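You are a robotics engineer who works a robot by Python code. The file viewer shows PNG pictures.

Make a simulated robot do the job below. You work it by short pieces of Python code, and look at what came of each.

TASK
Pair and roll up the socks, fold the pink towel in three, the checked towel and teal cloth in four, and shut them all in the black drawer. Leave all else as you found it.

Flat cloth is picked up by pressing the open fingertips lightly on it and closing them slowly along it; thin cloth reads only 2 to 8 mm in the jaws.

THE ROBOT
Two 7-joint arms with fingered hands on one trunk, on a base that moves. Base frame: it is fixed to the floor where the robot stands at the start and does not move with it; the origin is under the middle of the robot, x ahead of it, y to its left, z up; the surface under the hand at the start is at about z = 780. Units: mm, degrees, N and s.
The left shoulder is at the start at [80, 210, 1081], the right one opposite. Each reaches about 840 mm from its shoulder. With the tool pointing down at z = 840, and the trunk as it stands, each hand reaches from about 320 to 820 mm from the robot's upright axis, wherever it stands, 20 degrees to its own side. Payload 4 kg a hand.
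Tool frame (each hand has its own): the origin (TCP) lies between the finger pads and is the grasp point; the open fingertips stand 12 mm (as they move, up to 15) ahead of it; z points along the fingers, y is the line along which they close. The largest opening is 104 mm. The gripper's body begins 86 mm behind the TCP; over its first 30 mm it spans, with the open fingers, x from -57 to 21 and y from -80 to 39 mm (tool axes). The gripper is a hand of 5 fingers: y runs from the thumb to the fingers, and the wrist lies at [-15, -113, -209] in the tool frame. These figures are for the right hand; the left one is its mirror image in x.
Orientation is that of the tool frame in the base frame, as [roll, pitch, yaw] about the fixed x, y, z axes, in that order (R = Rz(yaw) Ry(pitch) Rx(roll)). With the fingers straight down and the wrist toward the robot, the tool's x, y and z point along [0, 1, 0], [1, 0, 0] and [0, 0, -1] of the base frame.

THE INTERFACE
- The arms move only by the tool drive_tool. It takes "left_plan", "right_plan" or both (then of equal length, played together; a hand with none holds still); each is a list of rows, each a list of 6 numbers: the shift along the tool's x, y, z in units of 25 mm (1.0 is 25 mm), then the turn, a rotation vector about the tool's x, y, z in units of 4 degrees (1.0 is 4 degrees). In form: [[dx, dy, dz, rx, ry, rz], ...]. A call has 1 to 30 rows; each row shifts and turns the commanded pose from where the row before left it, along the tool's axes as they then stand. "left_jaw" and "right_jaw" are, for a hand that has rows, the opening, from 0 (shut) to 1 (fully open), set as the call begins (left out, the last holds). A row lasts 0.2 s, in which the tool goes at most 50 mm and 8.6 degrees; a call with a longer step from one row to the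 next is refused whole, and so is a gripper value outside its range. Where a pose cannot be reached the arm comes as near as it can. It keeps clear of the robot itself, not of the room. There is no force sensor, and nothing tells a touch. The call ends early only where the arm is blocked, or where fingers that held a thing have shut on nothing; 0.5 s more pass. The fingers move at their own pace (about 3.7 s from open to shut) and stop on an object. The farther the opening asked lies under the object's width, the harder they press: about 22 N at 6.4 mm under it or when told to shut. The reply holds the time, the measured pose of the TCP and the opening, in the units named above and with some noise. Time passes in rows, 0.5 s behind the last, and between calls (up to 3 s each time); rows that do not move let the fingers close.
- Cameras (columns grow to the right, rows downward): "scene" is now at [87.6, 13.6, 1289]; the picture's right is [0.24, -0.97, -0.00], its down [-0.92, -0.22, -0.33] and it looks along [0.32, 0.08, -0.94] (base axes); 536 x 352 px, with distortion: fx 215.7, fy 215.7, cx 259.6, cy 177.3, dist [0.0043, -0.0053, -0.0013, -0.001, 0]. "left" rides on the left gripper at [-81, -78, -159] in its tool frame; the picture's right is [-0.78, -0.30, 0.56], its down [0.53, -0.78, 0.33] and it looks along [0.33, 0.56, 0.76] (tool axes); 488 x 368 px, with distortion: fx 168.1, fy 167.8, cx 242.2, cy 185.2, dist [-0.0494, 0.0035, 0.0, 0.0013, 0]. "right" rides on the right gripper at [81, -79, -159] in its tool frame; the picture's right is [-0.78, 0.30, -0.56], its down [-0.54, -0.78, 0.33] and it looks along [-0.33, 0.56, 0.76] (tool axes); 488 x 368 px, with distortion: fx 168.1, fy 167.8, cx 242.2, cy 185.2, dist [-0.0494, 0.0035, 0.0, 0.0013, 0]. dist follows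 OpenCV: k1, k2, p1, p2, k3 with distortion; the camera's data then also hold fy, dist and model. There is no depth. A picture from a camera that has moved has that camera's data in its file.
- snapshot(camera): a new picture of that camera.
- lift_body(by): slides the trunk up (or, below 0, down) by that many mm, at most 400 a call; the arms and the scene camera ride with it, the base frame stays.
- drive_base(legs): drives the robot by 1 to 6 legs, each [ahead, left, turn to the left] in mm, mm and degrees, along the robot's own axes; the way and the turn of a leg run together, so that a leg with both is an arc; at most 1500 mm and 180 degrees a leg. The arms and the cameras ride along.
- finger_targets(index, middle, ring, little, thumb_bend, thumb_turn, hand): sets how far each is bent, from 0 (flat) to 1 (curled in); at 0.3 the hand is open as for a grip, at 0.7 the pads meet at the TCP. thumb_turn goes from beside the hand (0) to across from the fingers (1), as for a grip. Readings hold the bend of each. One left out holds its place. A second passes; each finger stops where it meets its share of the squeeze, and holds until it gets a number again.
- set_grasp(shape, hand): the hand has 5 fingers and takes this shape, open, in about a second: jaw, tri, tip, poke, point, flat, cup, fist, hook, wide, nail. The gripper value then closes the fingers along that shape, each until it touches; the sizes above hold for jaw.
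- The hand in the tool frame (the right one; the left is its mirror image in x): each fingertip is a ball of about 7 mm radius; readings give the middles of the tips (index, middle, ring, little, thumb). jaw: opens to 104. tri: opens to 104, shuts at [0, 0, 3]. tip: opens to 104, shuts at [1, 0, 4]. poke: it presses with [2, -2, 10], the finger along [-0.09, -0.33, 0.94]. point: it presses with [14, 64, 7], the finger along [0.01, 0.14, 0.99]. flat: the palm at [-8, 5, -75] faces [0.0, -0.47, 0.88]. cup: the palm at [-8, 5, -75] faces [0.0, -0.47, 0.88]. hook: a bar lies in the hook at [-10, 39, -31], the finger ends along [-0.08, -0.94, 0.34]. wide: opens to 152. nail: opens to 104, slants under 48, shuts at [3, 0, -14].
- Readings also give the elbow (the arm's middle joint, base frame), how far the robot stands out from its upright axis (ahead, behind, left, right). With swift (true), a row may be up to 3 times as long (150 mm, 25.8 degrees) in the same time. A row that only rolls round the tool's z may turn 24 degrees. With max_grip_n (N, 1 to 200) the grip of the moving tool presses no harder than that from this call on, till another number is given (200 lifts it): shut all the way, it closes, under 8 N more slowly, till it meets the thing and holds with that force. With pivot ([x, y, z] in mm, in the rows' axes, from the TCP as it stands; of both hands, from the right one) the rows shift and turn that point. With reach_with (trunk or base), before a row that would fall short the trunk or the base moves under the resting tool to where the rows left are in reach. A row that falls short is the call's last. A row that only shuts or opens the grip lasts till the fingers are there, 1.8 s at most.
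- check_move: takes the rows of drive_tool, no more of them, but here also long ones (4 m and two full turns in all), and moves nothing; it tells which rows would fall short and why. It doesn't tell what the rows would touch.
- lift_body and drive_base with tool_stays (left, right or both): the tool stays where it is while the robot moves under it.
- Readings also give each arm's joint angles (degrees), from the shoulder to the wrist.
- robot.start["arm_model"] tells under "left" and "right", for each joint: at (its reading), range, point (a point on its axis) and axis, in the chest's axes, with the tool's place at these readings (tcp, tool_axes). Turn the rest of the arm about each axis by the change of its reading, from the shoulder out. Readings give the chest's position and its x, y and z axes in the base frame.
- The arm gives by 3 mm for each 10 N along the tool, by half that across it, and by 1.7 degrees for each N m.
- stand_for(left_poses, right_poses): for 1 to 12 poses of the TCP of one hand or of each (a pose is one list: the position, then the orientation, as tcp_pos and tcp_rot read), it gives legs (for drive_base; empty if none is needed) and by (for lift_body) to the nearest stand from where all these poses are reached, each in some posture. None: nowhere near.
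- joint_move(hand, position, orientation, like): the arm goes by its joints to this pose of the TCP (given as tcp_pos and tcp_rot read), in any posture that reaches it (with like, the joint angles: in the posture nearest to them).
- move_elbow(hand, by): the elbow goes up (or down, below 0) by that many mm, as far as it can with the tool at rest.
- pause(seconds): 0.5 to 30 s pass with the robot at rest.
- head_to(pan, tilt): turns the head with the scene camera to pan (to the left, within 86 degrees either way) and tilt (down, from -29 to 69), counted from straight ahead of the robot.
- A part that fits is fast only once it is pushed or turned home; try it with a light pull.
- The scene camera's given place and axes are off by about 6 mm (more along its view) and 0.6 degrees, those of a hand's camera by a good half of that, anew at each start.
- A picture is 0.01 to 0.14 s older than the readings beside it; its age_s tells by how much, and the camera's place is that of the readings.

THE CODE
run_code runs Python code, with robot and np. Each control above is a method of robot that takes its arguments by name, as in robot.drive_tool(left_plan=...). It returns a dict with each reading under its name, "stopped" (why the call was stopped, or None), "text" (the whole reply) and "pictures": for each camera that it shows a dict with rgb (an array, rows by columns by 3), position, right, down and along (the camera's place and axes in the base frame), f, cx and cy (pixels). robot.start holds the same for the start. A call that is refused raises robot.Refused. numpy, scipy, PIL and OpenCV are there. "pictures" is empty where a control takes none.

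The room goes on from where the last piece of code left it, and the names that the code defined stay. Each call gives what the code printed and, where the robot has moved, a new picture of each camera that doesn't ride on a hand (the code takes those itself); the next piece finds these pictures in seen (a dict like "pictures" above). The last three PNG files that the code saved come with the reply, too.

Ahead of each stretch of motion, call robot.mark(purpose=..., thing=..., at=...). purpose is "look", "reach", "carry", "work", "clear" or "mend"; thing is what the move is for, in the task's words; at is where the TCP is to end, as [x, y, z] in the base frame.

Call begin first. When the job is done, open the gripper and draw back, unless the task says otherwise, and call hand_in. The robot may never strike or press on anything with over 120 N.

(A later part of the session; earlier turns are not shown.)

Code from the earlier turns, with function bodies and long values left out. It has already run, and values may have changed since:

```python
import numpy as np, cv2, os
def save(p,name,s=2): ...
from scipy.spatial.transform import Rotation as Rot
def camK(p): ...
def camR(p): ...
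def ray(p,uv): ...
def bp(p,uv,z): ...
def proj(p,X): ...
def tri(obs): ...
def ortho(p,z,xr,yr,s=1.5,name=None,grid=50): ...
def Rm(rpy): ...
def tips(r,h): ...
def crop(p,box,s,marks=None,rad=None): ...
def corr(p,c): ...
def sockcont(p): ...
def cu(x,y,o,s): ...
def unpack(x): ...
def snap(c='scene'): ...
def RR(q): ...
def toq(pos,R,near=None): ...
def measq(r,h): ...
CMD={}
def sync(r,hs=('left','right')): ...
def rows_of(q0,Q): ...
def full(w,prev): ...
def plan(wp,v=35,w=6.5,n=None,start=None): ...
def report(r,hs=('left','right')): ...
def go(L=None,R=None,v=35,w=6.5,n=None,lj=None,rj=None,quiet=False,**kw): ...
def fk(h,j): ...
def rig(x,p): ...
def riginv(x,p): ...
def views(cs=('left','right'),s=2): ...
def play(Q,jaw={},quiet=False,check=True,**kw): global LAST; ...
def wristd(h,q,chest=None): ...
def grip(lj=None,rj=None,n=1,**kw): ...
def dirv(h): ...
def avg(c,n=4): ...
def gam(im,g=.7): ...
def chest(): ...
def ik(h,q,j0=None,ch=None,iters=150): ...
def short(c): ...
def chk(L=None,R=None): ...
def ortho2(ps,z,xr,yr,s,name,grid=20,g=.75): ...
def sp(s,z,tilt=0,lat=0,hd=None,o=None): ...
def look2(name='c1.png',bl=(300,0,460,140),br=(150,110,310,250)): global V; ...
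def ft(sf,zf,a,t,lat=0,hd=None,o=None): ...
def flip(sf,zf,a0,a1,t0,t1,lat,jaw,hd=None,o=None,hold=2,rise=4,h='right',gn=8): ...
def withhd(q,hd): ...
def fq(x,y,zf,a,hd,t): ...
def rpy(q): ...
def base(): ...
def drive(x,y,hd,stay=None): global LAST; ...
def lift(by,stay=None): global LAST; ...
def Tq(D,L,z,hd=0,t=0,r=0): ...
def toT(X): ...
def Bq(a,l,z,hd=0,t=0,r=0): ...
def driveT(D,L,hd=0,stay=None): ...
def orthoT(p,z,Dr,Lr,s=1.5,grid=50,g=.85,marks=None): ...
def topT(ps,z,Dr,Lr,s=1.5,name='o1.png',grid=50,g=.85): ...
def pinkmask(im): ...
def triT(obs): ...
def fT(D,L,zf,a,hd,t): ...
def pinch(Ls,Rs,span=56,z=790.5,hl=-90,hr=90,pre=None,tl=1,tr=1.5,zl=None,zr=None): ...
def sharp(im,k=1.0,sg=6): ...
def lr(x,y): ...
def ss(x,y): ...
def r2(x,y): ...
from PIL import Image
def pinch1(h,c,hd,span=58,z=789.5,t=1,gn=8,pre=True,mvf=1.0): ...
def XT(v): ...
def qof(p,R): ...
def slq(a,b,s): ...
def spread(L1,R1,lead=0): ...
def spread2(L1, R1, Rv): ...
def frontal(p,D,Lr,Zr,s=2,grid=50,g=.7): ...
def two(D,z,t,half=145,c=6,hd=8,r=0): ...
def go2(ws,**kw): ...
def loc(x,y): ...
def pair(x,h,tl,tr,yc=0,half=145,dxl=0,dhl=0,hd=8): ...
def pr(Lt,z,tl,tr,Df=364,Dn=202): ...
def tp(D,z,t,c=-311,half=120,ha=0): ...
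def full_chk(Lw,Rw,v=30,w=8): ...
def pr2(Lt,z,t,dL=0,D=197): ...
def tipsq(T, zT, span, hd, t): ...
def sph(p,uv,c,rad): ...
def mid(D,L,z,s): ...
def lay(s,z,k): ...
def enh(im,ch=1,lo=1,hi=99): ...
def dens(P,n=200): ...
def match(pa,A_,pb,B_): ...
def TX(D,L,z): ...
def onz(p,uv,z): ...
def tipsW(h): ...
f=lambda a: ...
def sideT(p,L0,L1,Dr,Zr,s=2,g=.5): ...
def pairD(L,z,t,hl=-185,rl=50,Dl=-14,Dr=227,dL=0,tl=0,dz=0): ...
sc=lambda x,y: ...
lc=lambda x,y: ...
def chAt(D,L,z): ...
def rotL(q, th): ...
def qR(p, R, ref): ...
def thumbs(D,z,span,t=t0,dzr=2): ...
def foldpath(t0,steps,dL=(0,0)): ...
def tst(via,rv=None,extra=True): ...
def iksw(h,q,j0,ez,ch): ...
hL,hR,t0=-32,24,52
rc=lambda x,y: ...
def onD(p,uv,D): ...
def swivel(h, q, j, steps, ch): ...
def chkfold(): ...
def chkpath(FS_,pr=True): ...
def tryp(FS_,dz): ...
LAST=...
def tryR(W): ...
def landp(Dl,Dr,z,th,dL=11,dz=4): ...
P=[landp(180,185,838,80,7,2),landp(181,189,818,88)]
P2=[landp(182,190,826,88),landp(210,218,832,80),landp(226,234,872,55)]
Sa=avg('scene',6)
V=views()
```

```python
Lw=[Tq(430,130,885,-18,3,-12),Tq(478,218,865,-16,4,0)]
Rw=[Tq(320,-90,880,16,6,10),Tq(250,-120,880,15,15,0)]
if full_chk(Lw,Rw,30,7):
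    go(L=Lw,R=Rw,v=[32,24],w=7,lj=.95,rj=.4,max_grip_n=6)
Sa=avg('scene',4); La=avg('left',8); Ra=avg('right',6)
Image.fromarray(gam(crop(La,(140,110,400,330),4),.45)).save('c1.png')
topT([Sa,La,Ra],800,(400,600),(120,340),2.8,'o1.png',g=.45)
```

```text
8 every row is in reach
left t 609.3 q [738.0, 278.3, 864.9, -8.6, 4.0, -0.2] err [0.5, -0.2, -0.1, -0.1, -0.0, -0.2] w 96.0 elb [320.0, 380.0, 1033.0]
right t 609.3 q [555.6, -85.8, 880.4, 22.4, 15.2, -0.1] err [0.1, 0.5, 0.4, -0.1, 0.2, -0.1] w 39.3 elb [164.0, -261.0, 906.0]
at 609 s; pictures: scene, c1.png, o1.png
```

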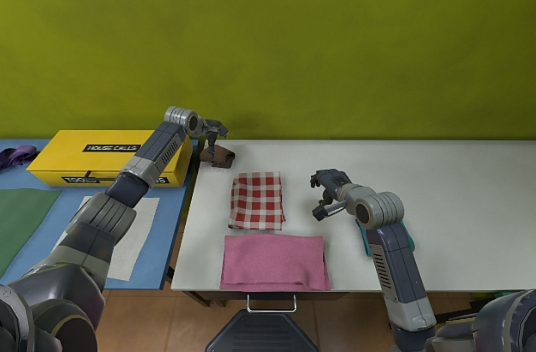

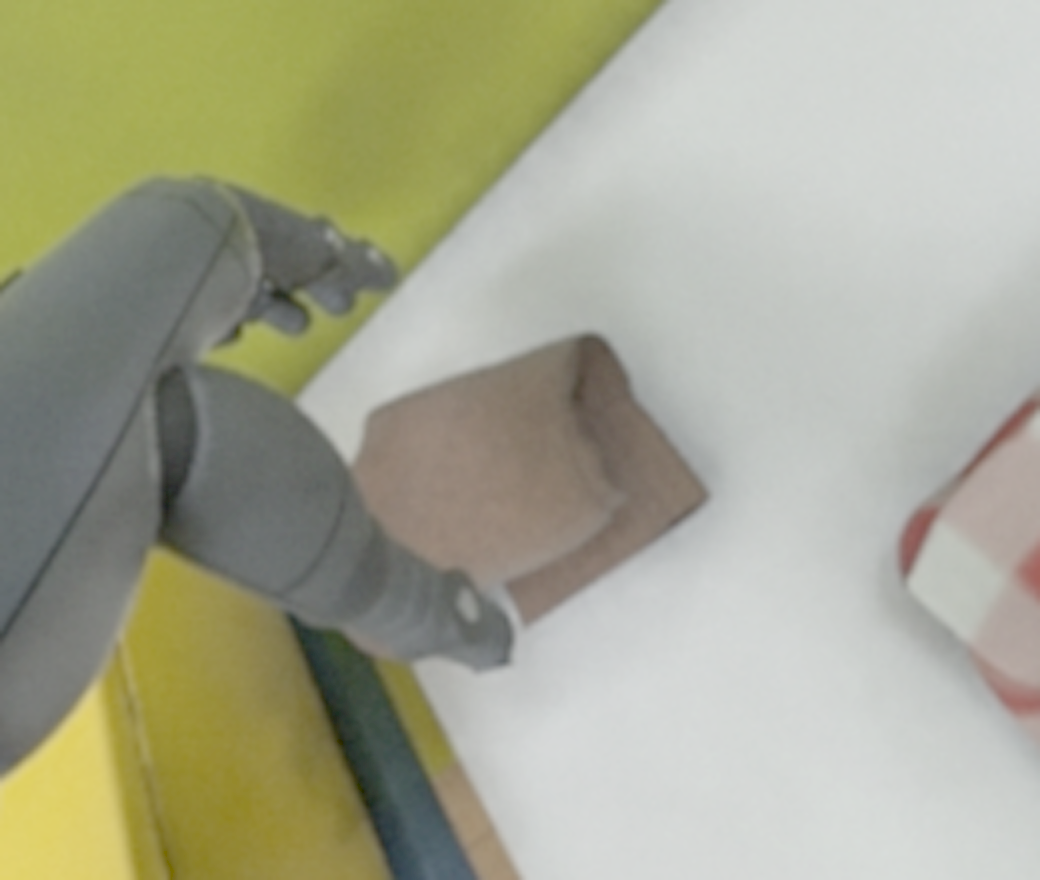

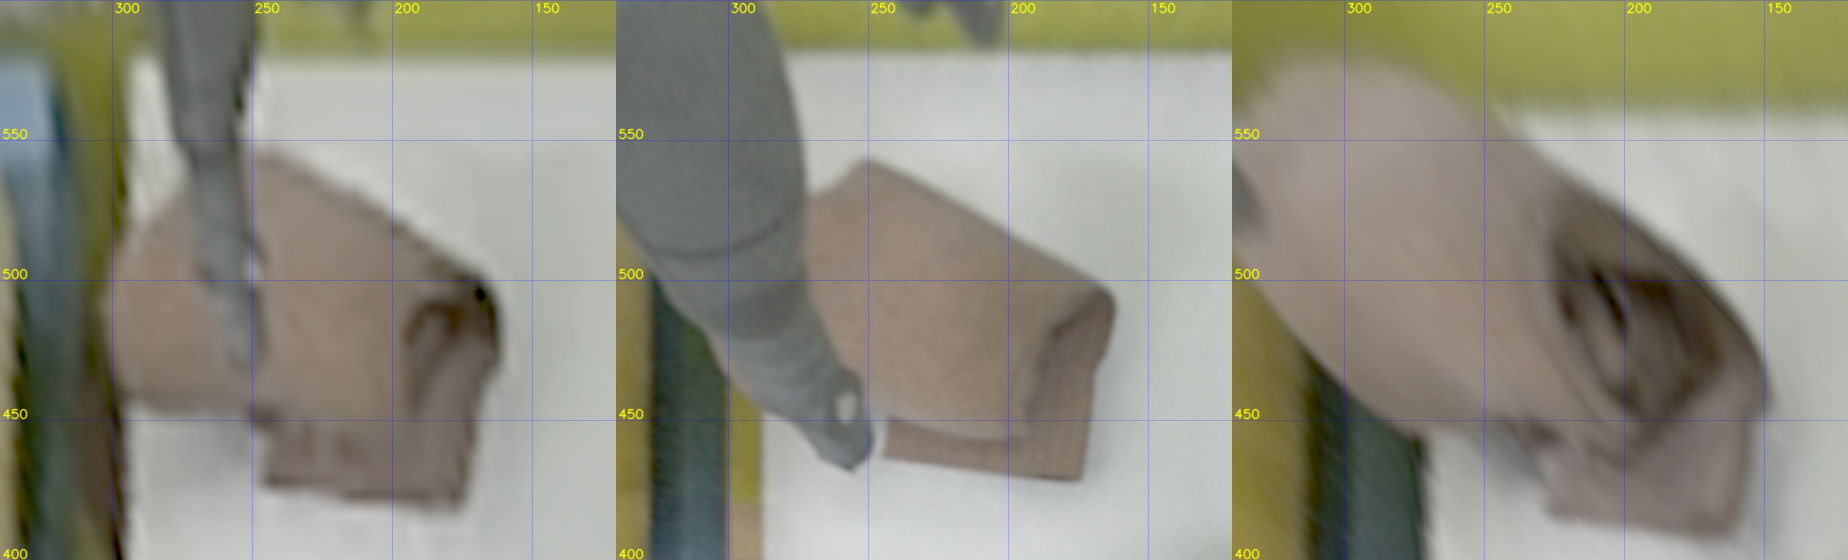

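```python
G=Tq(481,219,793.5,-18,1.5,0)
robot.mark(purpose="reach",thing="socks",at=[float(x) for x in G[:3]])
go(L=[Tq(481,219,825,-18,2,0),G],v=[22,12],quiet=True)
r=grip(lj=.34,n=11,max_grip_n=6); r=grip(lj=None if False else .34,n=1,quiet=True) if False else r
print(r['left_fingertips'],r['left_width'])
robot.mark(purpose="carry",thing="socks",at=[float(x) for x in Tq(380,215,880)[:3]])
go(L=[Tq(478,219,815,-18,2,0),Tq(460,217,860,-18,5,0)],v=[10,18])
La=avg('left',6); Ra=avg('right',6); Sa=avg('scene',4)
Image.fromarray(gam(np.hstack([crop(La,(180,140,340,300),5),crop(Sa,(180,100,260,180),10)]),.45)).save('c1.png')
uv=proj(Ra,CMD['left'][:3])[0].round().astype(int); print(uv)
Image.fromarray(gam(crop(Ra,(uv[0]-50,max(0,uv[1]-40),uv[0]+50,uv[1]+50),9),.45)).save('c2.png')
print(LAST['left_fingertips'])
```

```text
left t 614.4 q [740.1, 279.9, 794.1, -10.5, 1.7, 0.0] err [-0.2, -0.0, 0.6, 0.0, 0.2, 0.0] w 24.8 elb [326.0, 358.0, 1023.0]
[[-6.1, 17.8, 4.3], [11.0, 19.1, 3.9], [27.1, 13.6, 1.1], [41.7, 14.3, -12.3], [-0.7, -21.7, 2.7]] 24.8
left t 616.5 q [719.8, 275.6, 860.4, -10.5, 5.1, 0.1] err [0.1, 0.4, 0.4, -0.0, 0.1, 0.1] w 23.4 elb [302.0, 388.0, 1018.0]
[150  43]
[[-6.1, 17.8, 4.3], [11.2, 17.9, 4.0], [27.2, 11.5, -0.7], [42.2, 14.4, -12.4], [-0.4, -21.0, 2.8]]
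at 617 s; pictures: scene, c1.png, c2.png
```

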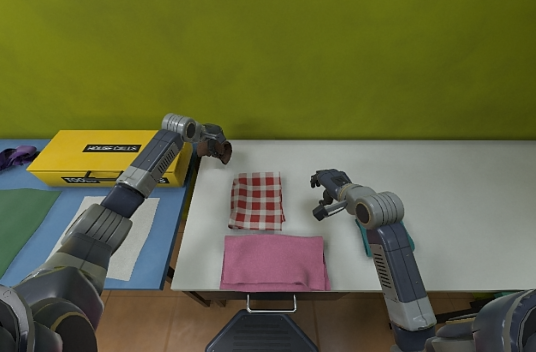

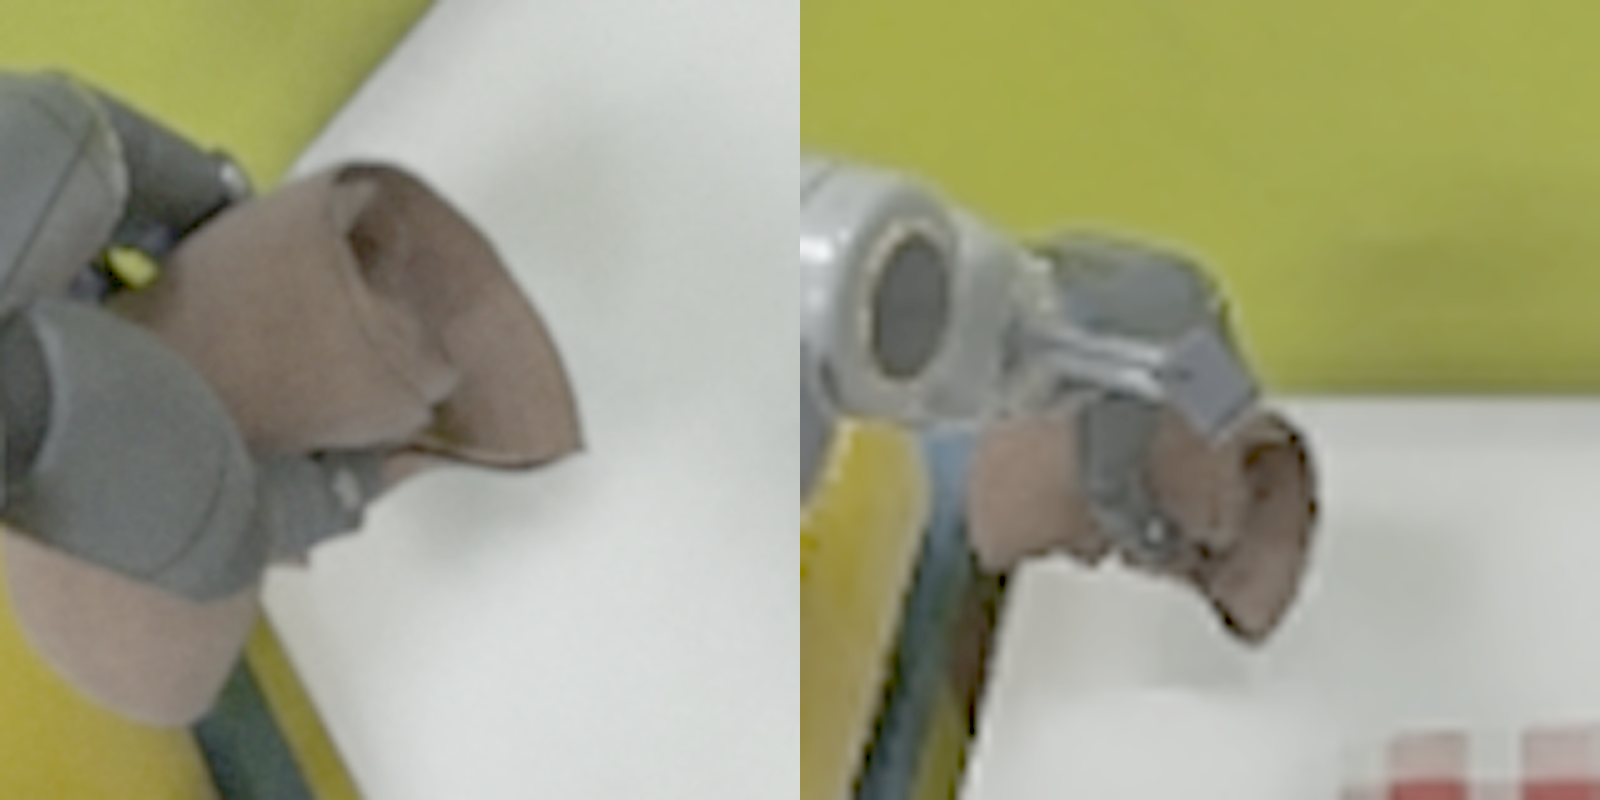

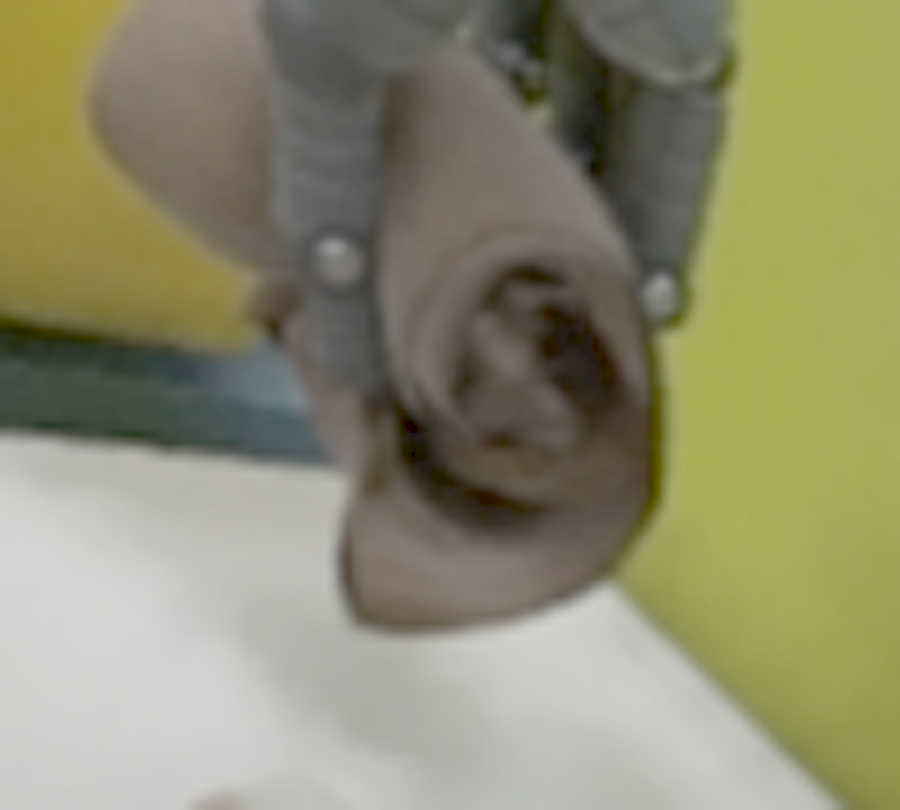

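```python
S0=avg('scene',6)
robot.mark(purpose="reach",thing="black drawer",at=[float(x) for x in Tq(-45,15,700)[:3]])
driveT(-420,45)
print(toT(np.array(LAST['robot x, y, heading'])),[np.r_[toT(CMD[h]),CMD[h][2:]].round() for h in CMD],LAST['left_fingertips'],LAST['right_joint angles'])
S1=avg('scene',6)
Image.fromarray(gam(np.vstack([crop(S0,(190,275,350,325),9),crop(S1,(190,215,350,285),9)]),.5)).save('c1.png')
```

```text
base [-132.3, -11.5, 7.3] chest z 1195.8
left t 624.2 q [530.0, 247.0, 861.1, -10.2, 5.1, 0.1] err [0.0, 0.0, 0.0, 0.0, 0.0, 0.0] w 23.4 elb [112.0, 358.0, 1018.0]
right t 624.2 q [367.6, -115.4, 880.8, 22.6, 15.1, 0.0] err [0.0, 0.0, 0.0, 0.0, 0.0, 0.0] w 39.3 elb [-23.0, -291.9, 907.0]
[-422.17110589   43.98064745] [array([268., 214., 861., -10.,   5.,   0.]), array([  60., -124.,  881.,   23.,   15.,    0.])] [[-6.1, 17.8, 4.3], [11.2, 17.9, 4.0], [27.2, 11.5, -0.7], [42.2, 14.4, -12.4], [-0.4, -21.0, 2.8]] [82.7, 15.7, -88.5, 116.3, 19.0, -63.4, -1.8]
at 624 s; pictures: scene, c1.png
```

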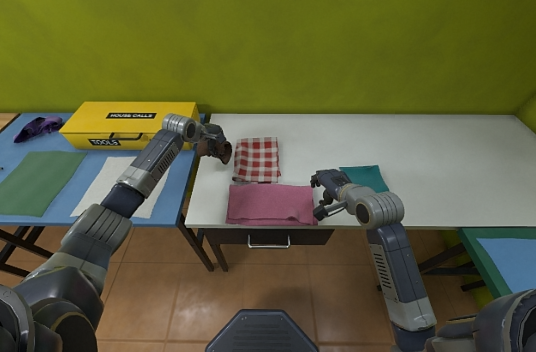

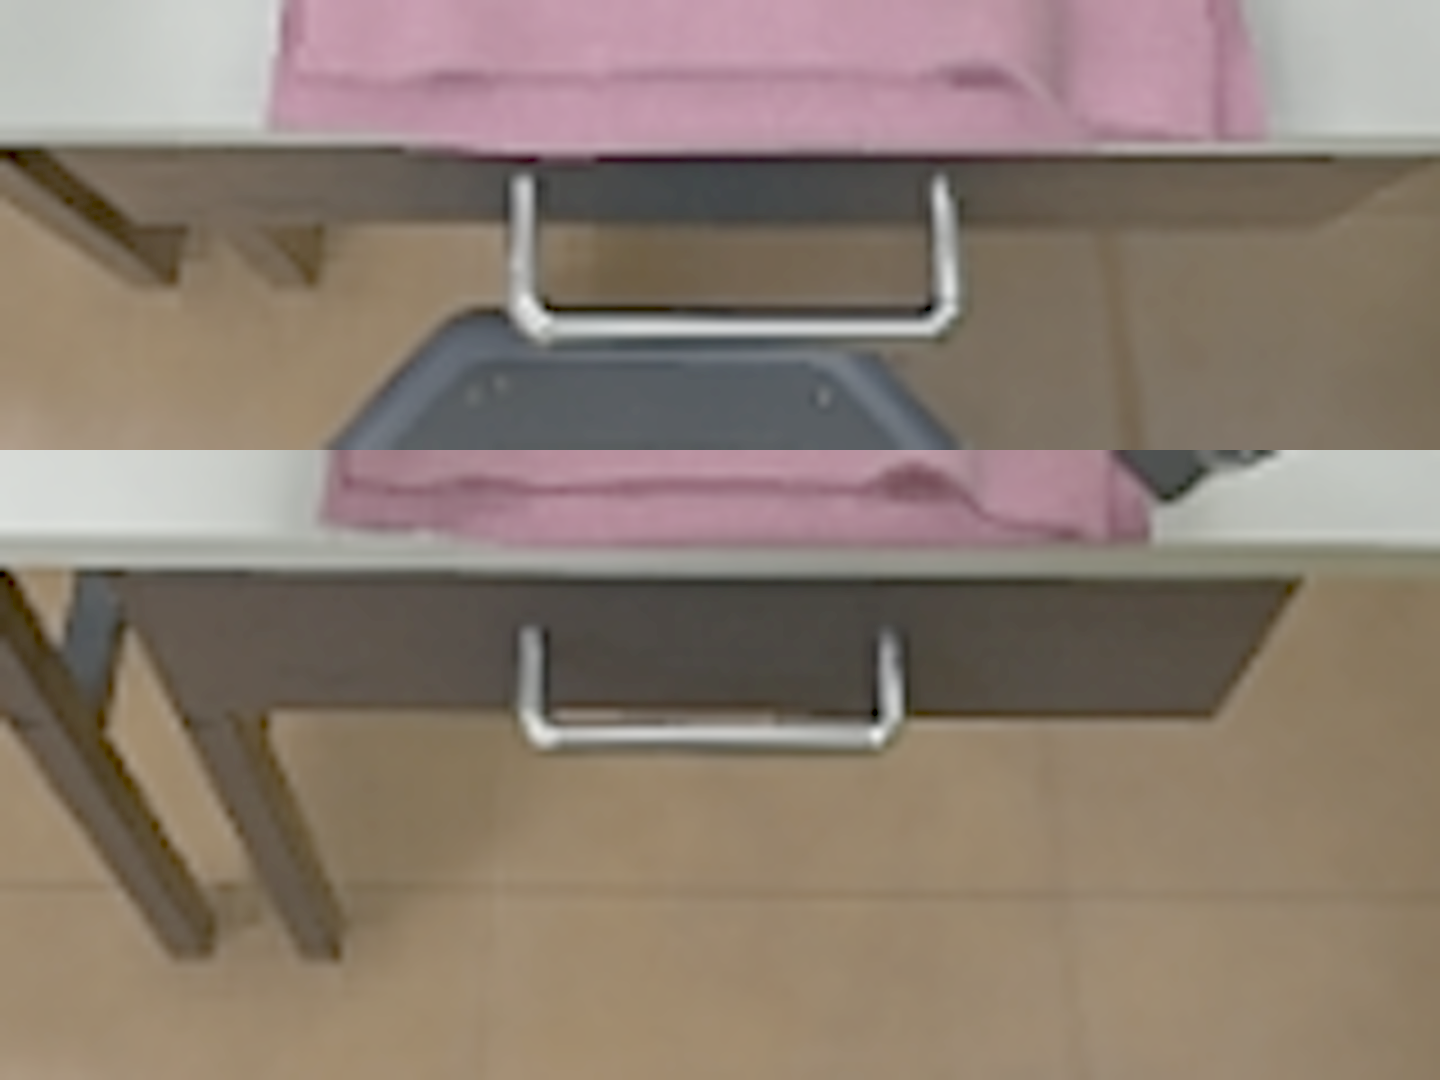

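```python
a0=lambda x,y: cu(x,y,(190,275),9); a1=lambda x,y: cu(x,y-450,(190,215),9)
for n_,p_,q_ in [('postL',(522,180),(530,632)),('postR',(940,182),(888,634)),('barL',(545,328),(547,737)),('barR',(930,325),(878,737)),('botR',(1318,226),(1213,718)),('botL',(135,225),(190,712))]:
    print(n_,triT([(S0,a0(*p_)),(S1,a1(*q_))]))
print('top right',onD(S1,a1(1302,578),0),'top left',onD(S1,a1(100,572),0))
ch=chest(); j0=np.array(LAST['right_joint angles'])
def hookq(D,L,z,hd,t):
    q=Tq(D,L,z,hd,t); q[:3]-=RR(q)@np.array([-10,39,-31.]); return q
for tq in (hookq(-85,15,790,5,42),hookq(-48,15,700,5,42),hookq(-130,15,700,5,42)):
    j1,e,pts=ik('right',tq,j0=[5,-20,-15,90,0,-30,0]); print(np.r_[toT(tq),tq[2:]].round(),j1.round(),round(e,1),'elbow',np.r_[toT(pts[3]),pts[3][2]].round(),'wrist',np.r_[toT(pts[5]),pts[5][2]].round())
tq=hookq(-85,15,790,5,42); j1,e,pts=ik('right',tq,j0=[5,-20,-15,90,0,-30,0])
for s in np.linspace(0,1,7):
    p,R,pp=fk('right',j0+(j1-j0)*s); X=ch[1]@p+ch[0]; print(np.r_[toT(X),X[2]].round(),qR(X,ch[1]@R,tq)[3:].round())
```

```text
postL (array([  2.9,  94.6, 694.6]), array([0., 0.]))
postR (array([  2.6, -47.1, 695.2]), array([0.2, 0.2]))
barL (array([-40.1,  85.8, 696.2]), array([0.2, 0.2]))
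barR (array([-38.7, -40.2, 694.4]), array([0.2, 0.2]))
botR (array([   2.5, -197.6,  607.5]), array([0.2, 0.1]))
botL (array([  1.3, 243.9, 610.2]), array([0.5, 0.4]))
top right [   0.  -195.2  755.3] top left [  0.  252.4 754.7]
[-94.  24. 741.  12.  42.   0.] [ 21. -44. -33.  87.   7.  31. -28.] 0.0 elbow [-549.  -97.  990.] wrist [-316.  -10.  820.]
[-57.  24. 651.  12.  42.   0.] [ 22. -24. -41.  62.  21.  41. -30.] 0.1 elbow [-473. -126.  929.] wrist [-279.  -10.  731.]
[-139.   24.  651.   12.   42.    0.] [ 20. -36. -33.  63.   8.  49. -23.] 0.0 elbow [-523. -110.  963.] wrist [-361.  -10.  731.]
[  58. -124.  882.] [23. 15. -0.]
[ 99. -74. 902.] [21. 28.  5.]
[115. -34. 902.] [16. 37. 10.]
[105.  -4. 880.] [10. 42. 14.]
[ 66.  19. 838.] [ 6. 44. 14.]
[ -1.  31. 787.] [ 7. 43.  9.]
[-94.  24. 741.] [13. 42.  0.]
at 624 s; pictures: none, as the robot has not moved
```

```python
def pose_args(q): return dict(position=[float(x) for x in q[:3]],orientation=[float(x) for x in Rot.from_matrix(RR(q)).as_euler('xyz',degrees=True)])
print(pose_args(CMD['right']),LAST['right_tcp_pos'],LAST['right_tcp_rot'])
tq=Tq(-75,15,815,4,40); j1,e,pts=ik('right',tq,j0=[5,-30,-15,100,0,-10,0]); print(j1.round(),e,np.r_[toT(pts[3]),pts[3][2]].round())
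for s in np.linspace(0,1,11):
    p,R,pp=fk('right',j0+(j1-j0)*s); X=ch[1]@p+ch[0]; print(np.r_[toT(X),X[2]].round(),end=' ')
# the same by rows, for comparison
W=[Tq(-10,-50,865,10,30),tq,hookq(-62,22,750,2,55),hookq(-36,22,728,2,56),hookq(-38,22,695,2,56),hookq(-130,22,695,2,56)]
tryR(W)
```

```text
{'position': [367.6, -115.4, 880.8], 'orientation': [164.9, 0.0, 112.6]} [367.6, -115.4, 880.8] [164.9, 0.0, 112.6]
[ 27. -52. -36. 105.  -1.  16. -27.] 0.037800053770466774 [-566.  -63. 1024.]
[  58. -124.  882.] [ 81. -92. 903.] [ 96. -65. 919.] [102. -45. 928.] [101. -28. 929.] [ 92. -14. 921.] [ 75.  -3. 906.] [ 49.   6. 885.] [ 15.  13. 861.] [-26.  16. 837.] [-75.  15. 815.] 27 every row is in reach
at 624 s; pictures: scene
```

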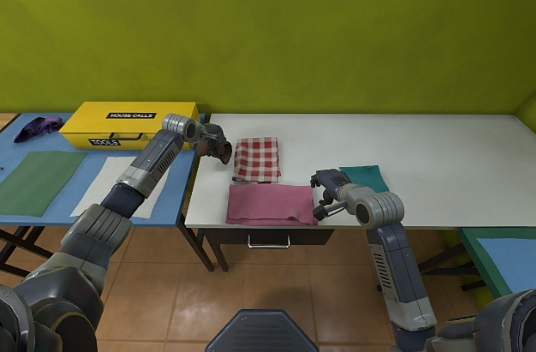

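```python
r=robot.set_grasp(shape='hook',hand='right'); LAST=r; print(r['right_fingertips'],r['right_width'],r['right_bend'])
def hook_tips(q): return [np.r_[toT(x),x[2]].round(1).tolist() for x in [q[:3]+RR(q)@np.array(t) for t in LAST['right_fingertips']]]
for t_ in (50,56,62): print(t_,hook_tips(hookq(-40,22,695,0,t_)))
W=[Tq(-10,-55,868,10,28),Tq(-70,0,810,4,44),hookq(-58,22,748,0,56)]
go(R=W,v=[32,32,22],w=7,max_grip_n=60)
print(LAST['right_joint angles'],hook_tips(CMD['right']))
Ra=avg('right',6); Sa=avg('scene',4)
Image.fromarray(gam(crop(Ra,(60,60,400,340),4,marks=[TX(-40.1,85.8,696.2),TX(-38.7,-40.2,694.4),TX(2.9,94.6,694.6),TX(-39.5,22,695)],rad=5),.45)).save('c1.png')
```

```text
[[8.0, 33.4, -15.5], [-9.2, 38.5, -9.6], [-28.1, 33.6, -13.8], [-48.4, 25.9, -27.2], [48.6, 49.9, -43.3]] 39.9 [0.58, 0.51, 0.55, 0.61, 0.34, 0.16]
50 [[-31.7, 40.0, 680.7], [-23.9, 22.8, 680.9], [-30.3, 3.9, 679.8], [-45.5, -16.4, 682.5], [-42.4, 80.6, 711.3]]
56 [[-30.3, 40.0, 681.7], [-22.5, 22.8, 682.6], [-28.8, 3.9, 680.9], [-44.2, -16.4, 682.0], [-44.1, 80.6, 710.9]]
62 [[-28.9, 40.0, 682.8], [-21.3, 22.8, 684.5], [-27.3, 3.9, 682.2], [-42.8, -16.4, 681.6], [-45.7, 80.6, 710.4]]
right hand would fall short: row 5 (row 5: the arm would meet the robot's body; short by 12.0 mm and 2.0 degrees; another posture of the arm reaches the last pose; with reach_with the robot looks for a place from which the rows are in reach)
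right fingertips at the last pose, as now bent (base frame): [[239.0, 33.0, 735.0], [249.0, 17.0, 734.0], [245.0, -2.0, 733.0], [233.0, -24.0, 734.0], [220.0, 72.0, 763.0]]
Traceback (most recent call last):
  File "code223", line 5, in <module>
    go(R=W,v=[32,32,22],w=7,max_grip_n=60)
    ~~^^^^^^^^^^^^^^^^^^^^^^^^^^^^^^^^^^^^
  File "code7", line 70, in go
    return play(plan(wp,v,w,n),jaw,quiet,**kw)
  File "code9", line 9, in play
    if 'fall short' in c['text']: print(c['text']); raise RuntimeError('would fall short')
                                                    ^^^^^^^^^^^^^^^^^^^^^^^^^^^^^^^^^^^^^^
RuntimeError: would fall short
at 626 s; pictures: scene
```

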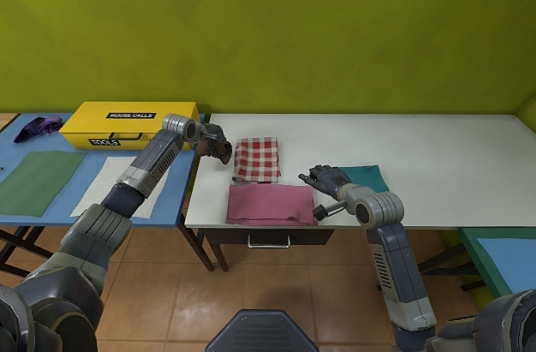

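```python
tq=Tq(-80,10,815,2,42)
for seed in ([-30,-30,10,100,0,-10,0],[-10,-30,0,100,40,-10,-40],[-45,-30,20,100,60,-20,-60]):
    j1,e,pts=ik('right',tq,j0=seed); print(j1.round(),round(e,2),'elbow',np.r_[toT(pts[3]),pts[3][2]].round())
    print('   ',[np.r_[toT(X),X[2]].round().tolist() for X in [ch[1]@fk('right',j0+(j1-j0)*s)[0]+ch[0] for s in np.linspace(0,1,9)]])
    j=j1
    for q in (hookq(-58,12,748,0,56),hookq(-40,12,695,0,56),hookq(-100,12,695,0,56)):
        j,e,pts=ik('right',q,j0=j); print('      ',j.round(),round(e,2),np.r_[toT(pts[3]),pts[3][2]].round(),np.r_[toT(pts[5]),pts[5][2]].round())
```

```text
[ 17. -48. -36. 104.  28.  24. -51.] 0.08 elbow [-566. -108. 1005.]
    [[58.0, -124.0, 882.0], [83.0, -67.0, 912.0], [95.0, -22.0, 935.0], [95.0, 11.0, 947.0], [84.0, 32.0, 944.0], [62.0, 43.0, 925.0], [28.0, 44.0, 894.0], [-20.0, 34.0, 855.0], [-80.0, 10.0, 815.0]]
       [ 20. -22. -47.  57.  27.  61. -33.] 0.04 [-462. -137.  922.] [-291.    7.  721.]
       [ 51. -16. -71.  36.  19.  69. -24.] 0.14 [-411. -109.  909.] [-273.    7.  668.]
       [ 35. -21. -55.  38.  17.  74. -23.] 0.05 [-447. -111.  920.] [-333.    7.  668.]
[  3. -40. -35. 104.  56.  32. -71.] 0.05 elbow [-548. -168.  978.]
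    [[58.0, -124.0, 882.0], [80.0, -48.0, 918.0], [87.0, 11.0, 951.0], [82.0, 52.0, 973.0], [70.0, 75.0, 977.0], [49.0, 82.0, 960.0], [19.0, 75.0, 922.0], [-24.0, 52.0, 871.0], [-80.0, 10.0, 815.0]]
       [ -0. -15. -45.  57.  47.  67. -41.] 0.03 [-433. -180.  910.] [-291.    7.  721.]
       [-18.   3. -57.  36.  77.  82. -35.] 0.09 [-333. -181.  896.] [-273.    7.  668.]
       [-21.  -2. -62.  38.  82.  89. -37.] 0.03 [-351. -188.  896.] [-333.    7.  668.]
[-52. -26. -14. 104.  90.  62. -83.] 0.04 elbow [-428. -284.  933.]
    [[58.0, -124.0, 882.0], [79.0, -12.0, 939.0], [70.0, 73.0, 995.0], [49.0, 122.0, 1034.0], [28.0, 142.0, 1043.0], [8.0, 140.0, 1015.0], [-16.0, 120.0, 956.0], [-47.0, 77.0, 883.0], [-80.0, 10.0, 815.0]]
       [-54.  -8. -15.  57.  72.  77. -47.] 0.02 [-374. -219.  902.] [-291.    7.  721.]
       [-54.   2. -16.  36.  72.  80. -35.] 0.01 [-343. -177.  895.] [-273.    7.  668.]
       [-62.  -1. -24.  38.  85.  91. -37.] 0.02 [-344. -189.  896.] [-333.    7.  668.]
at 626 s; pictures: none, as the robot has not moved
```

```python
H=[hookq(-58,12,752,3,56),hookq(-39,12,730,3,56),hookq(-40,12,695,3,56),hookq(-120,12,695,3,56)]
for via in ([Tq(30,-90,850,15,55),Tq(-50,-30,800,8,60)],[Tq(20,-110,845,25,58),Tq(-60,-40,790,15,62)],[Tq(40,-60,850,10,50),Tq(-45,0,805,5,60)]):
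    Q=plan({'right':via+H},30,7)['right']; c=robot.check_move(right_plan=rows_of(CMD['right'],Q)); print(len(Q),c['text'].split('\n')[0][:250])
    Q=plan({'right':via+H[:1]},30,7)['right']; c=robot.check_move(right_plan=rows_of(CMD['right'],Q)); print(len(Q),c['text'].split('\n')[0][:250])
```

```text
22 every row is in reach
16 every row is in reach
24 right hand would fall short: row 20, 21 (row 20: joint 7 at its end (1 is at the shoulder); short by 19.0 mm and 0.0 degrees; another posture of the arm reaches the last pose; with reach_with the robot looks for a place from which the rows are in rea
18 every row is in reach
19 every row is in reach
14 every row is in reach
at 626 s; pictures: scene
```

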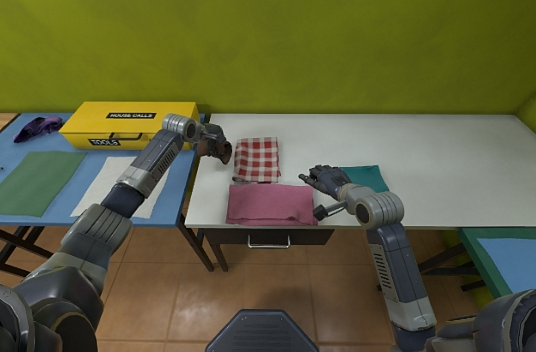

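```python
go(R=[Tq(40,-60,850,10,50),Tq(-45,0,805,5,60),hookq(-56,12,740,1,56)],v=30,w=7,max_grip_n=60)
print(LAST['right_joint angles'],hook_tips(CMD['right']),LAST['left_fingertips'])
Ra=avg('right',6); Sa=avg('scene',4)
Image.fromarray(gam(crop(Ra,(20,20,400,340),3,marks=[TX(-40.1,85.8,696.2),TX(-38.7,-40.2,694.4),TX(2.9,94.6,694.6),TX(2.6,-47,695.2),TX(-39.5,22,695)],rad=5),.45)).save('c1.png')
```

```text
right t 630.9 q [237.7, 15.2, 689.2, 9.0, 56.2, -0.4] err [0.4, 0.1, -1.1, 0.5, 0.2, -0.4] w 39.9 elb [-91.0, -246.0, 905.0]
[-12.3, -11.6, -40.3, 54.7, 53.9, 70.0, -40.9] [[-47.3, 30.1, 728.4], [-39.2, 11.3, 726.9], [-47.1, -7.0, 725.3], [-64.0, -25.0, 725.9], [-61.5, 70.7, 754.1]] [[-6.1, 17.8, 4.3], [11.2, 17.9, 4.0], [27.2, 11.5, -0.7], [42.2, 14.4, -12.4], [-0.4, -21.0, 2.8]]
at 631 s; pictures: scene, c1.png
```

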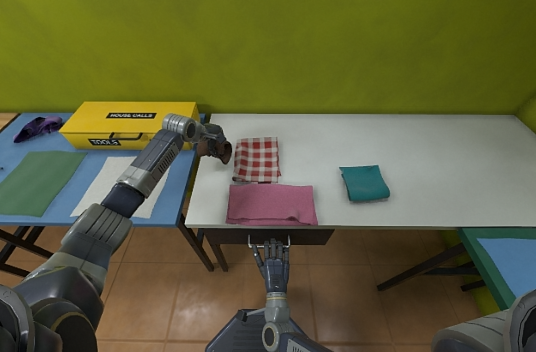

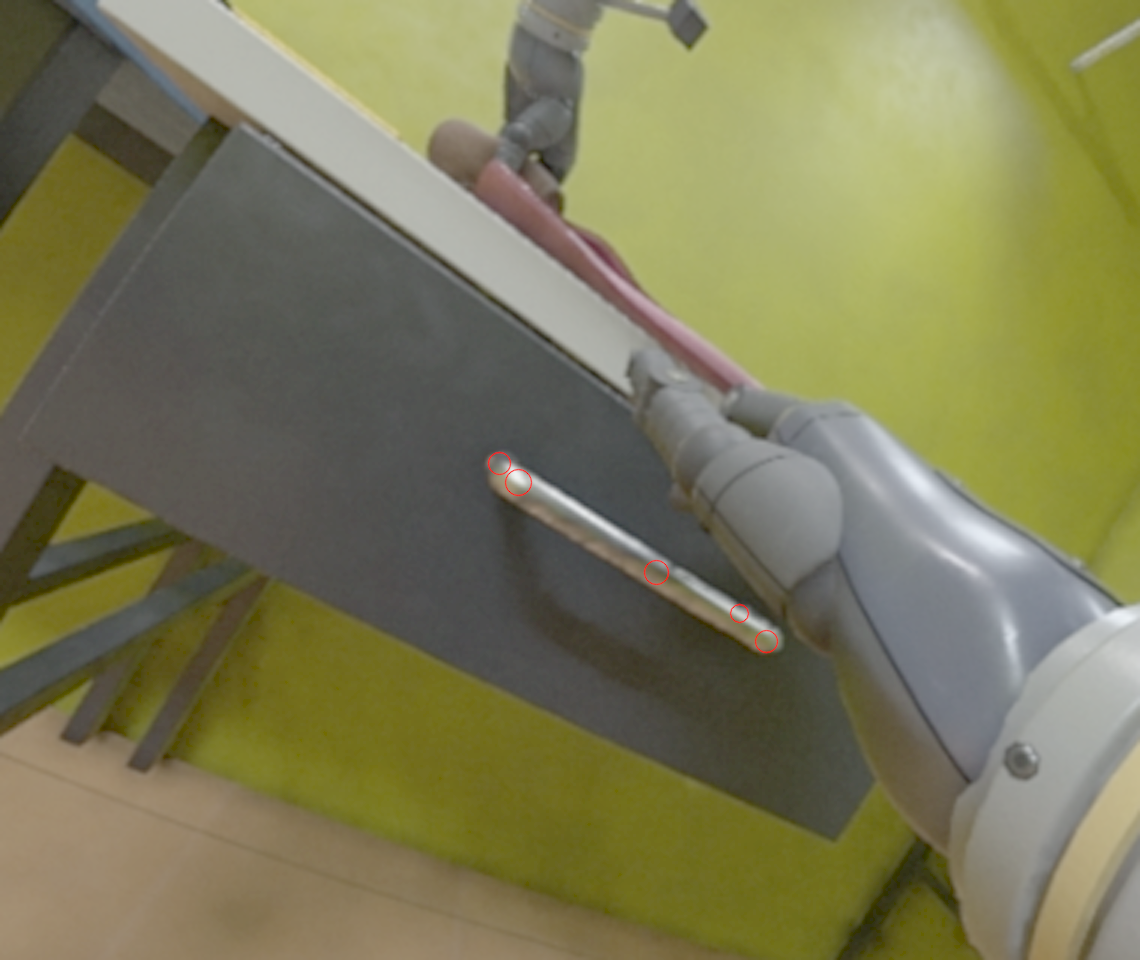

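```python
r=robot.finger_targets(index=.56,middle=.55,ring=.54,little=.46,hand='right'); LAST=r
print(r['right_fingertips'],hook_tips(hookq(-37,14,696,1,56)))
go(R=[hookq(-38,14,724,1,56),hookq(-37,14,696,1,56)],v=[14,10])
print(LAST['right_fingertips'],[np.r_[toT(x),x[2]].round(1).tolist() for x in tipsW('right')])
robot.mark(purpose="work",thing="black drawer",at=[float(x) for x in hookq(-300,14,696,1,56)[:3]])
go(R=hookq(-85,14,696,1,56),v=9)
print(LAST['right_fingertips'],[np.r_[toT(x),x[2]].round(1).tolist() for x in tipsW('right')])
Ra=avg('right',4); Sa=avg('scene',4)
Image.fromarray(gam(np.hstack([crop(Ra,(20,20,400,340),2.5),crop(Sa,(180,190,380,350),5)]),.45)).save('c1.png')
```

```text
[[6.2, 13.7, -8.1], [-10.7, 23.2, 1.2], [-27.4, 21.8, -4.5], [-44.5, 9.6, -21.6], [48.8, 48.2, -42.6]] [[-32.4, 30.3, 662.2], [-19.1, 13.6, 664.9], [-24.3, -3.2, 666.9], [-45.0, -20.6, 666.4], [-42.5, 72.7, 710.1]]
t: 634.0
left_tcp_pos: [532.0, 246.8, 859.3]
left_tcp_rot: [175.0, -0.1, 79.8]
left_width: 23.4
left_shape: jaw
left_bend: [0.62, 0.61, 0.66, 0.67, 0.59, 1.0]
left_fingertips: [[-6.1, 17.8, 4.3], [11.2, 17.9, 4.0], [27.2, 11.5, -0.7], [42.2, 14.4, -12.4], [-0.4, -21.0, 2.8]]
left_joint angles: [26.4, 56.0, -56.7, 57.8, 43.0, -52.9, 1.5]
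left_elbow: [114.0, 357.0, 1018.1]
right_tcp_pos: [241.7, 21.3, 672.3]
right_tcp_rot: [118.6, -1.1, 99.4]
right_width: 50.8
right_shape: fingers
right_bend: [0.75, 0.52, 0.51, 0.65, 0.76, 0.14]
right_fingertips: [[7.1, 7.9, -12.3], [-11.1, 29.0, 5.4], [-26.7, 32.1, 1.2], [-45.2, 17.1, -14.6], [48.8, 48.2, -42.6]]
right_joint angles: [-15.4, -1.2, -54.1, 39.1, 66.5, 84.0, -34.6]
right_elbow: [-34.0, -230.0, 895.0]
right joints allow a turn about the tool's z of: [180.0, -100.0]
trunk travel left (down, up): [-571.0, 269.0]
robot x, y, heading: [-130.5, -6.8, 7.4]
stands out: [750.0, 270.0, 410.0, 310.0]
chest position: [-127.7, -10.0, 1195.1]
chest axes: [[0.9916, 0.1295, -0.002], [-0.1295, 0.9916, 0.0001], [0.0019, 0.0002, 1.0]]
head pan, tilt: [-0.1, 52.0]
stopped in row 5 (right hand): the arm was blocked; the commanded pose is now the measured one
right t 634.0 q [241.7, 21.3, 672.3, 7.4, 61.4, 2.3] err [-14.2, 1.8, 26.0, -1.1, 5.4, 2.3] w 50.8 elb [-34.0, -230.0, 895.0]
STOPPED stopped in row 5 (right hand): the arm was blocked; the commanded pose is now the measured one
Traceback (most recent call last):
  File "code227", line 3, in <module>
    go(R=[hookq(-38,14,724,1,56),hookq(-37,14,696,1,56)],v=[14,10])
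    ~~^^^^^^^^^^^^^^^^^^^^^^^^^^^^^^^^^^^^^^^^^^^^^^^^^^^^^^^^^^^^^
  File "code7", line 70, in go
    return play(plan(wp,v,w,n),jaw,quiet,**kw)
  File "code9", line 17, in play
    print(r['text']); report(r,list(Q)); sync(r,list(Q)); raise RuntimeError('stopped: '+str(r['stopped']))
                                                          ^^^^^^^^^^^^^^^^^^^^^^^^^^^^^^^^^^^^^^^^^^^^^^^^^
RuntimeError: stopped: stopped in row 5 (right hand): the arm was blocked; the commanded pose is now the measured one
at 634 s; pictures: scene
```

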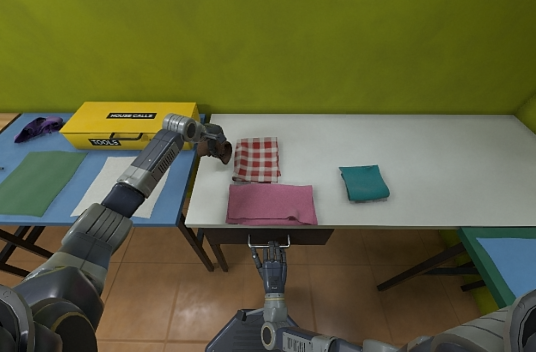

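```python
print([np.r_[toT(x),x[2]].round(1).tolist() for x in tipsW('right')],np.r_[toT(CMD['right']),CMD['right'][2:]].round(1))
Ra=avg('right',6); Sa=avg('scene',6)
mk=[TX(-40.1,85.8,696.2),TX(-38.7,-40.2,694.4),TX(2.9,94.6,694.6),TX(2.6,-47,695.2)]
Image.fromarray(gam(np.hstack([crop(Ra,(120,80,320,280),4,marks=mk,rad=5),crop(Sa,(230,220,310,300),10,marks=mk,rad=5)]),.45)).save('c1.png')
```

```text
[[-54.3, 34.3, 685.3], [-28.1, 16.8, 695.0], [-29.8, 1.0, 699.4], [-50.2, -18.1, 693.4], [-63.0, 74.8, 735.9]] [-47.1  27.7 672.3   7.4  61.4   2.3]
at 634 s; pictures: c1.png
```

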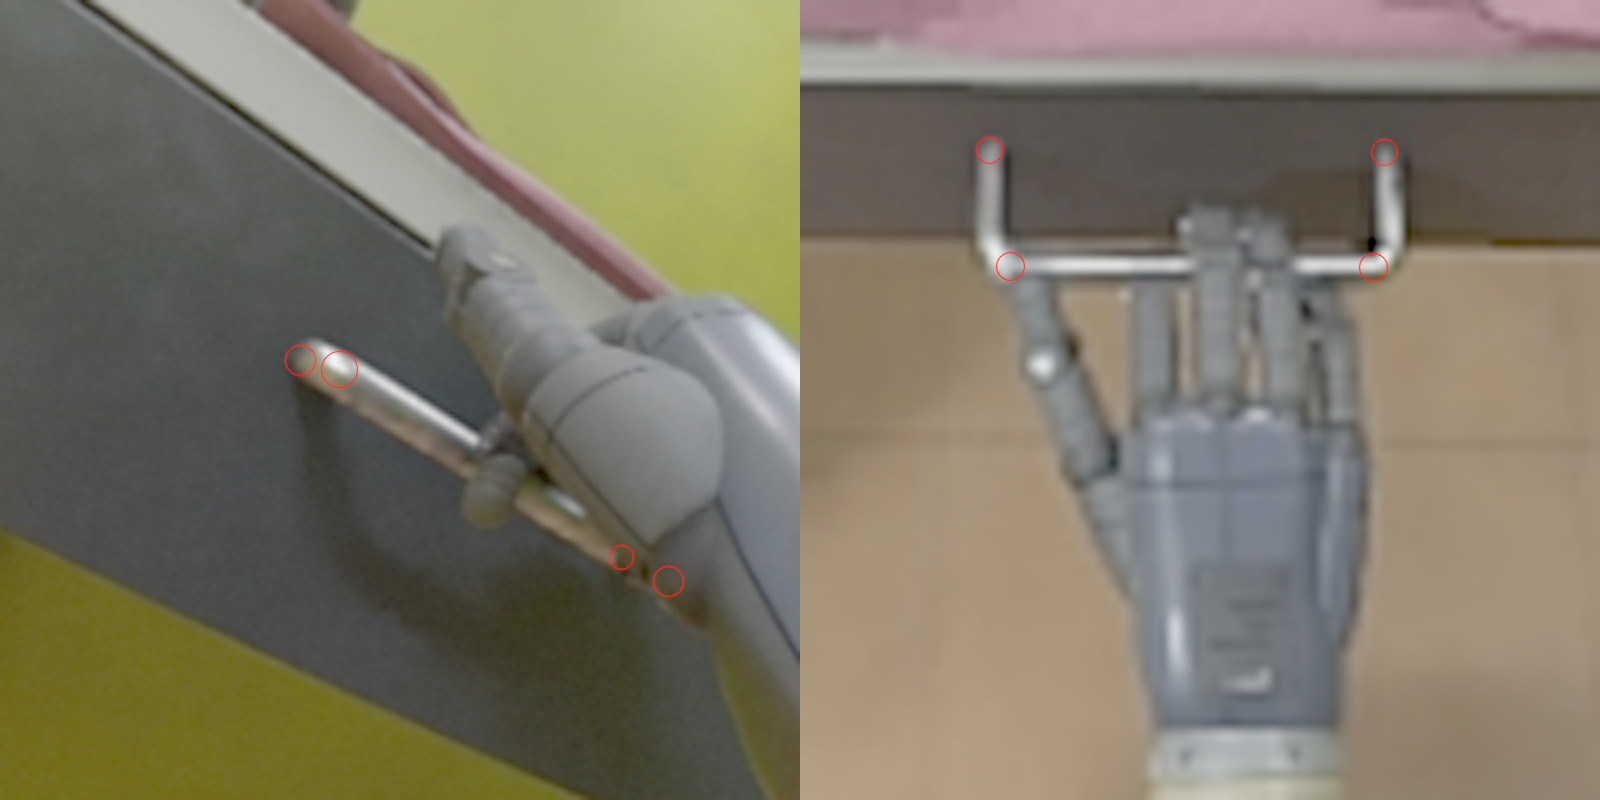

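```python
robot.mark(purpose="mend",thing="black drawer",at=[float(x) for x in hookq(-37,14,696,1,58)[:3]])
go(R=hookq(-46,14,748,0,58),v=12)
r=robot.set_grasp(shape='hook',hand='right'); LAST=r; print(r['right_fingertips'])
r=robot.finger_targets(little=.85,hand='right'); LAST=r
print(r['right_fingertips'],r['right_bend']); print(hook_tips(hookq(-36,14,696,0,58))); print(hook_tips(CMD['right']))
```

```text
right t 635.5 q [250.5, 20.6, 692.7, 8.2, 56.7, -0.7] err [1.7, 2.1, -5.8, 0.7, -1.3, -0.7] w 50.8 elb [-78.0, -241.0, 902.0]
[[8.7, 33.3, -17.0], [-10.0, 37.2, -10.1], [-28.7, 31.5, -15.4], [-47.0, 21.7, -30.5], [48.8, 48.2, -42.6]]
[[8.7, 33.3, -17.0], [-10.0, 37.2, -10.1], [-28.7, 31.5, -15.4], [-47.7, 4.2, -27.8], [48.8, 48.2, -42.6]] [0.6, 0.53, 0.58, 0.75, 0.76, 0.14]
[[-27.1, 32.7, 683.7], [-19.2, 14.0, 683.4], [-26.7, -4.7, 681.4], [-51.7, -23.7, 664.8], [-41.0, 72.8, 709.9]]
[[-37.1, 32.7, 735.7], [-29.2, 14.0, 735.4], [-36.7, -4.7, 733.4], [-61.7, -23.7, 716.8], [-51.0, 72.8, 761.9]]
at 638 s; pictures: scene
```

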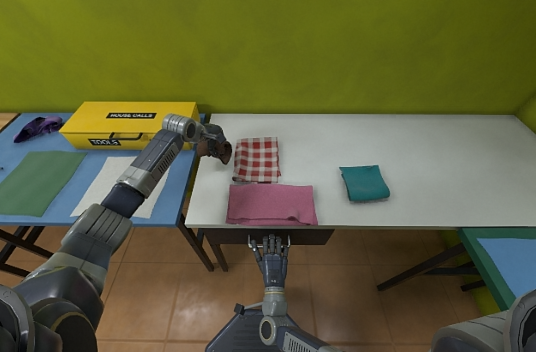

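```python
r=robot.finger_targets(little=1.0,hand='right'); LAST=r; report(r,['right'])
print(r['right_fingertips'],r['right_bend']); print(hook_tips(hookq(-36,14,696,0,58))); print([np.r_[toT(x),x[2]].round(1).tolist() for x in tipsW('right')])
Ra=avg('right',6); Sa=avg('scene',6)
Image.fromarray(gam(np.hstack([crop(Ra,(120,80,320,280),4,marks=mk,rad=5),crop(Sa,(230,220,310,300),10,marks=mk,rad=5)]),.45)).save('c1.png')
```

```text
right t 638.9 q [251.3, 20.1, 692.0, 8.2, 56.7, -0.7] err [2.5, 1.6, -6.5, 0.7, -1.3, -0.7] w 35.3 elb [-78.0, -240.0, 902.0]
[[8.7, 33.3, -17.0], [-10.0, 37.2, -10.1], [-28.7, 31.5, -15.4], [-37.5, -16.6, -51.3], [48.8, 48.2, -42.6]] [0.6, 0.53, 0.58, 0.91, 0.76, 0.14]
[[-27.1, 32.7, 683.7], [-19.2, 14.0, 683.4], [-26.7, -4.7, 681.4], [-82.7, -13.5, 659.6], [-41.0, 72.8, 709.9]]
[[-33.7, 34.2, 729.1], [-25.7, 15.5, 728.7], [-33.3, -3.2, 727.0], [-89.7, -12.2, 706.6], [-47.0, 74.5, 755.3]]
at 639 s; pictures: scene, c1.png
```

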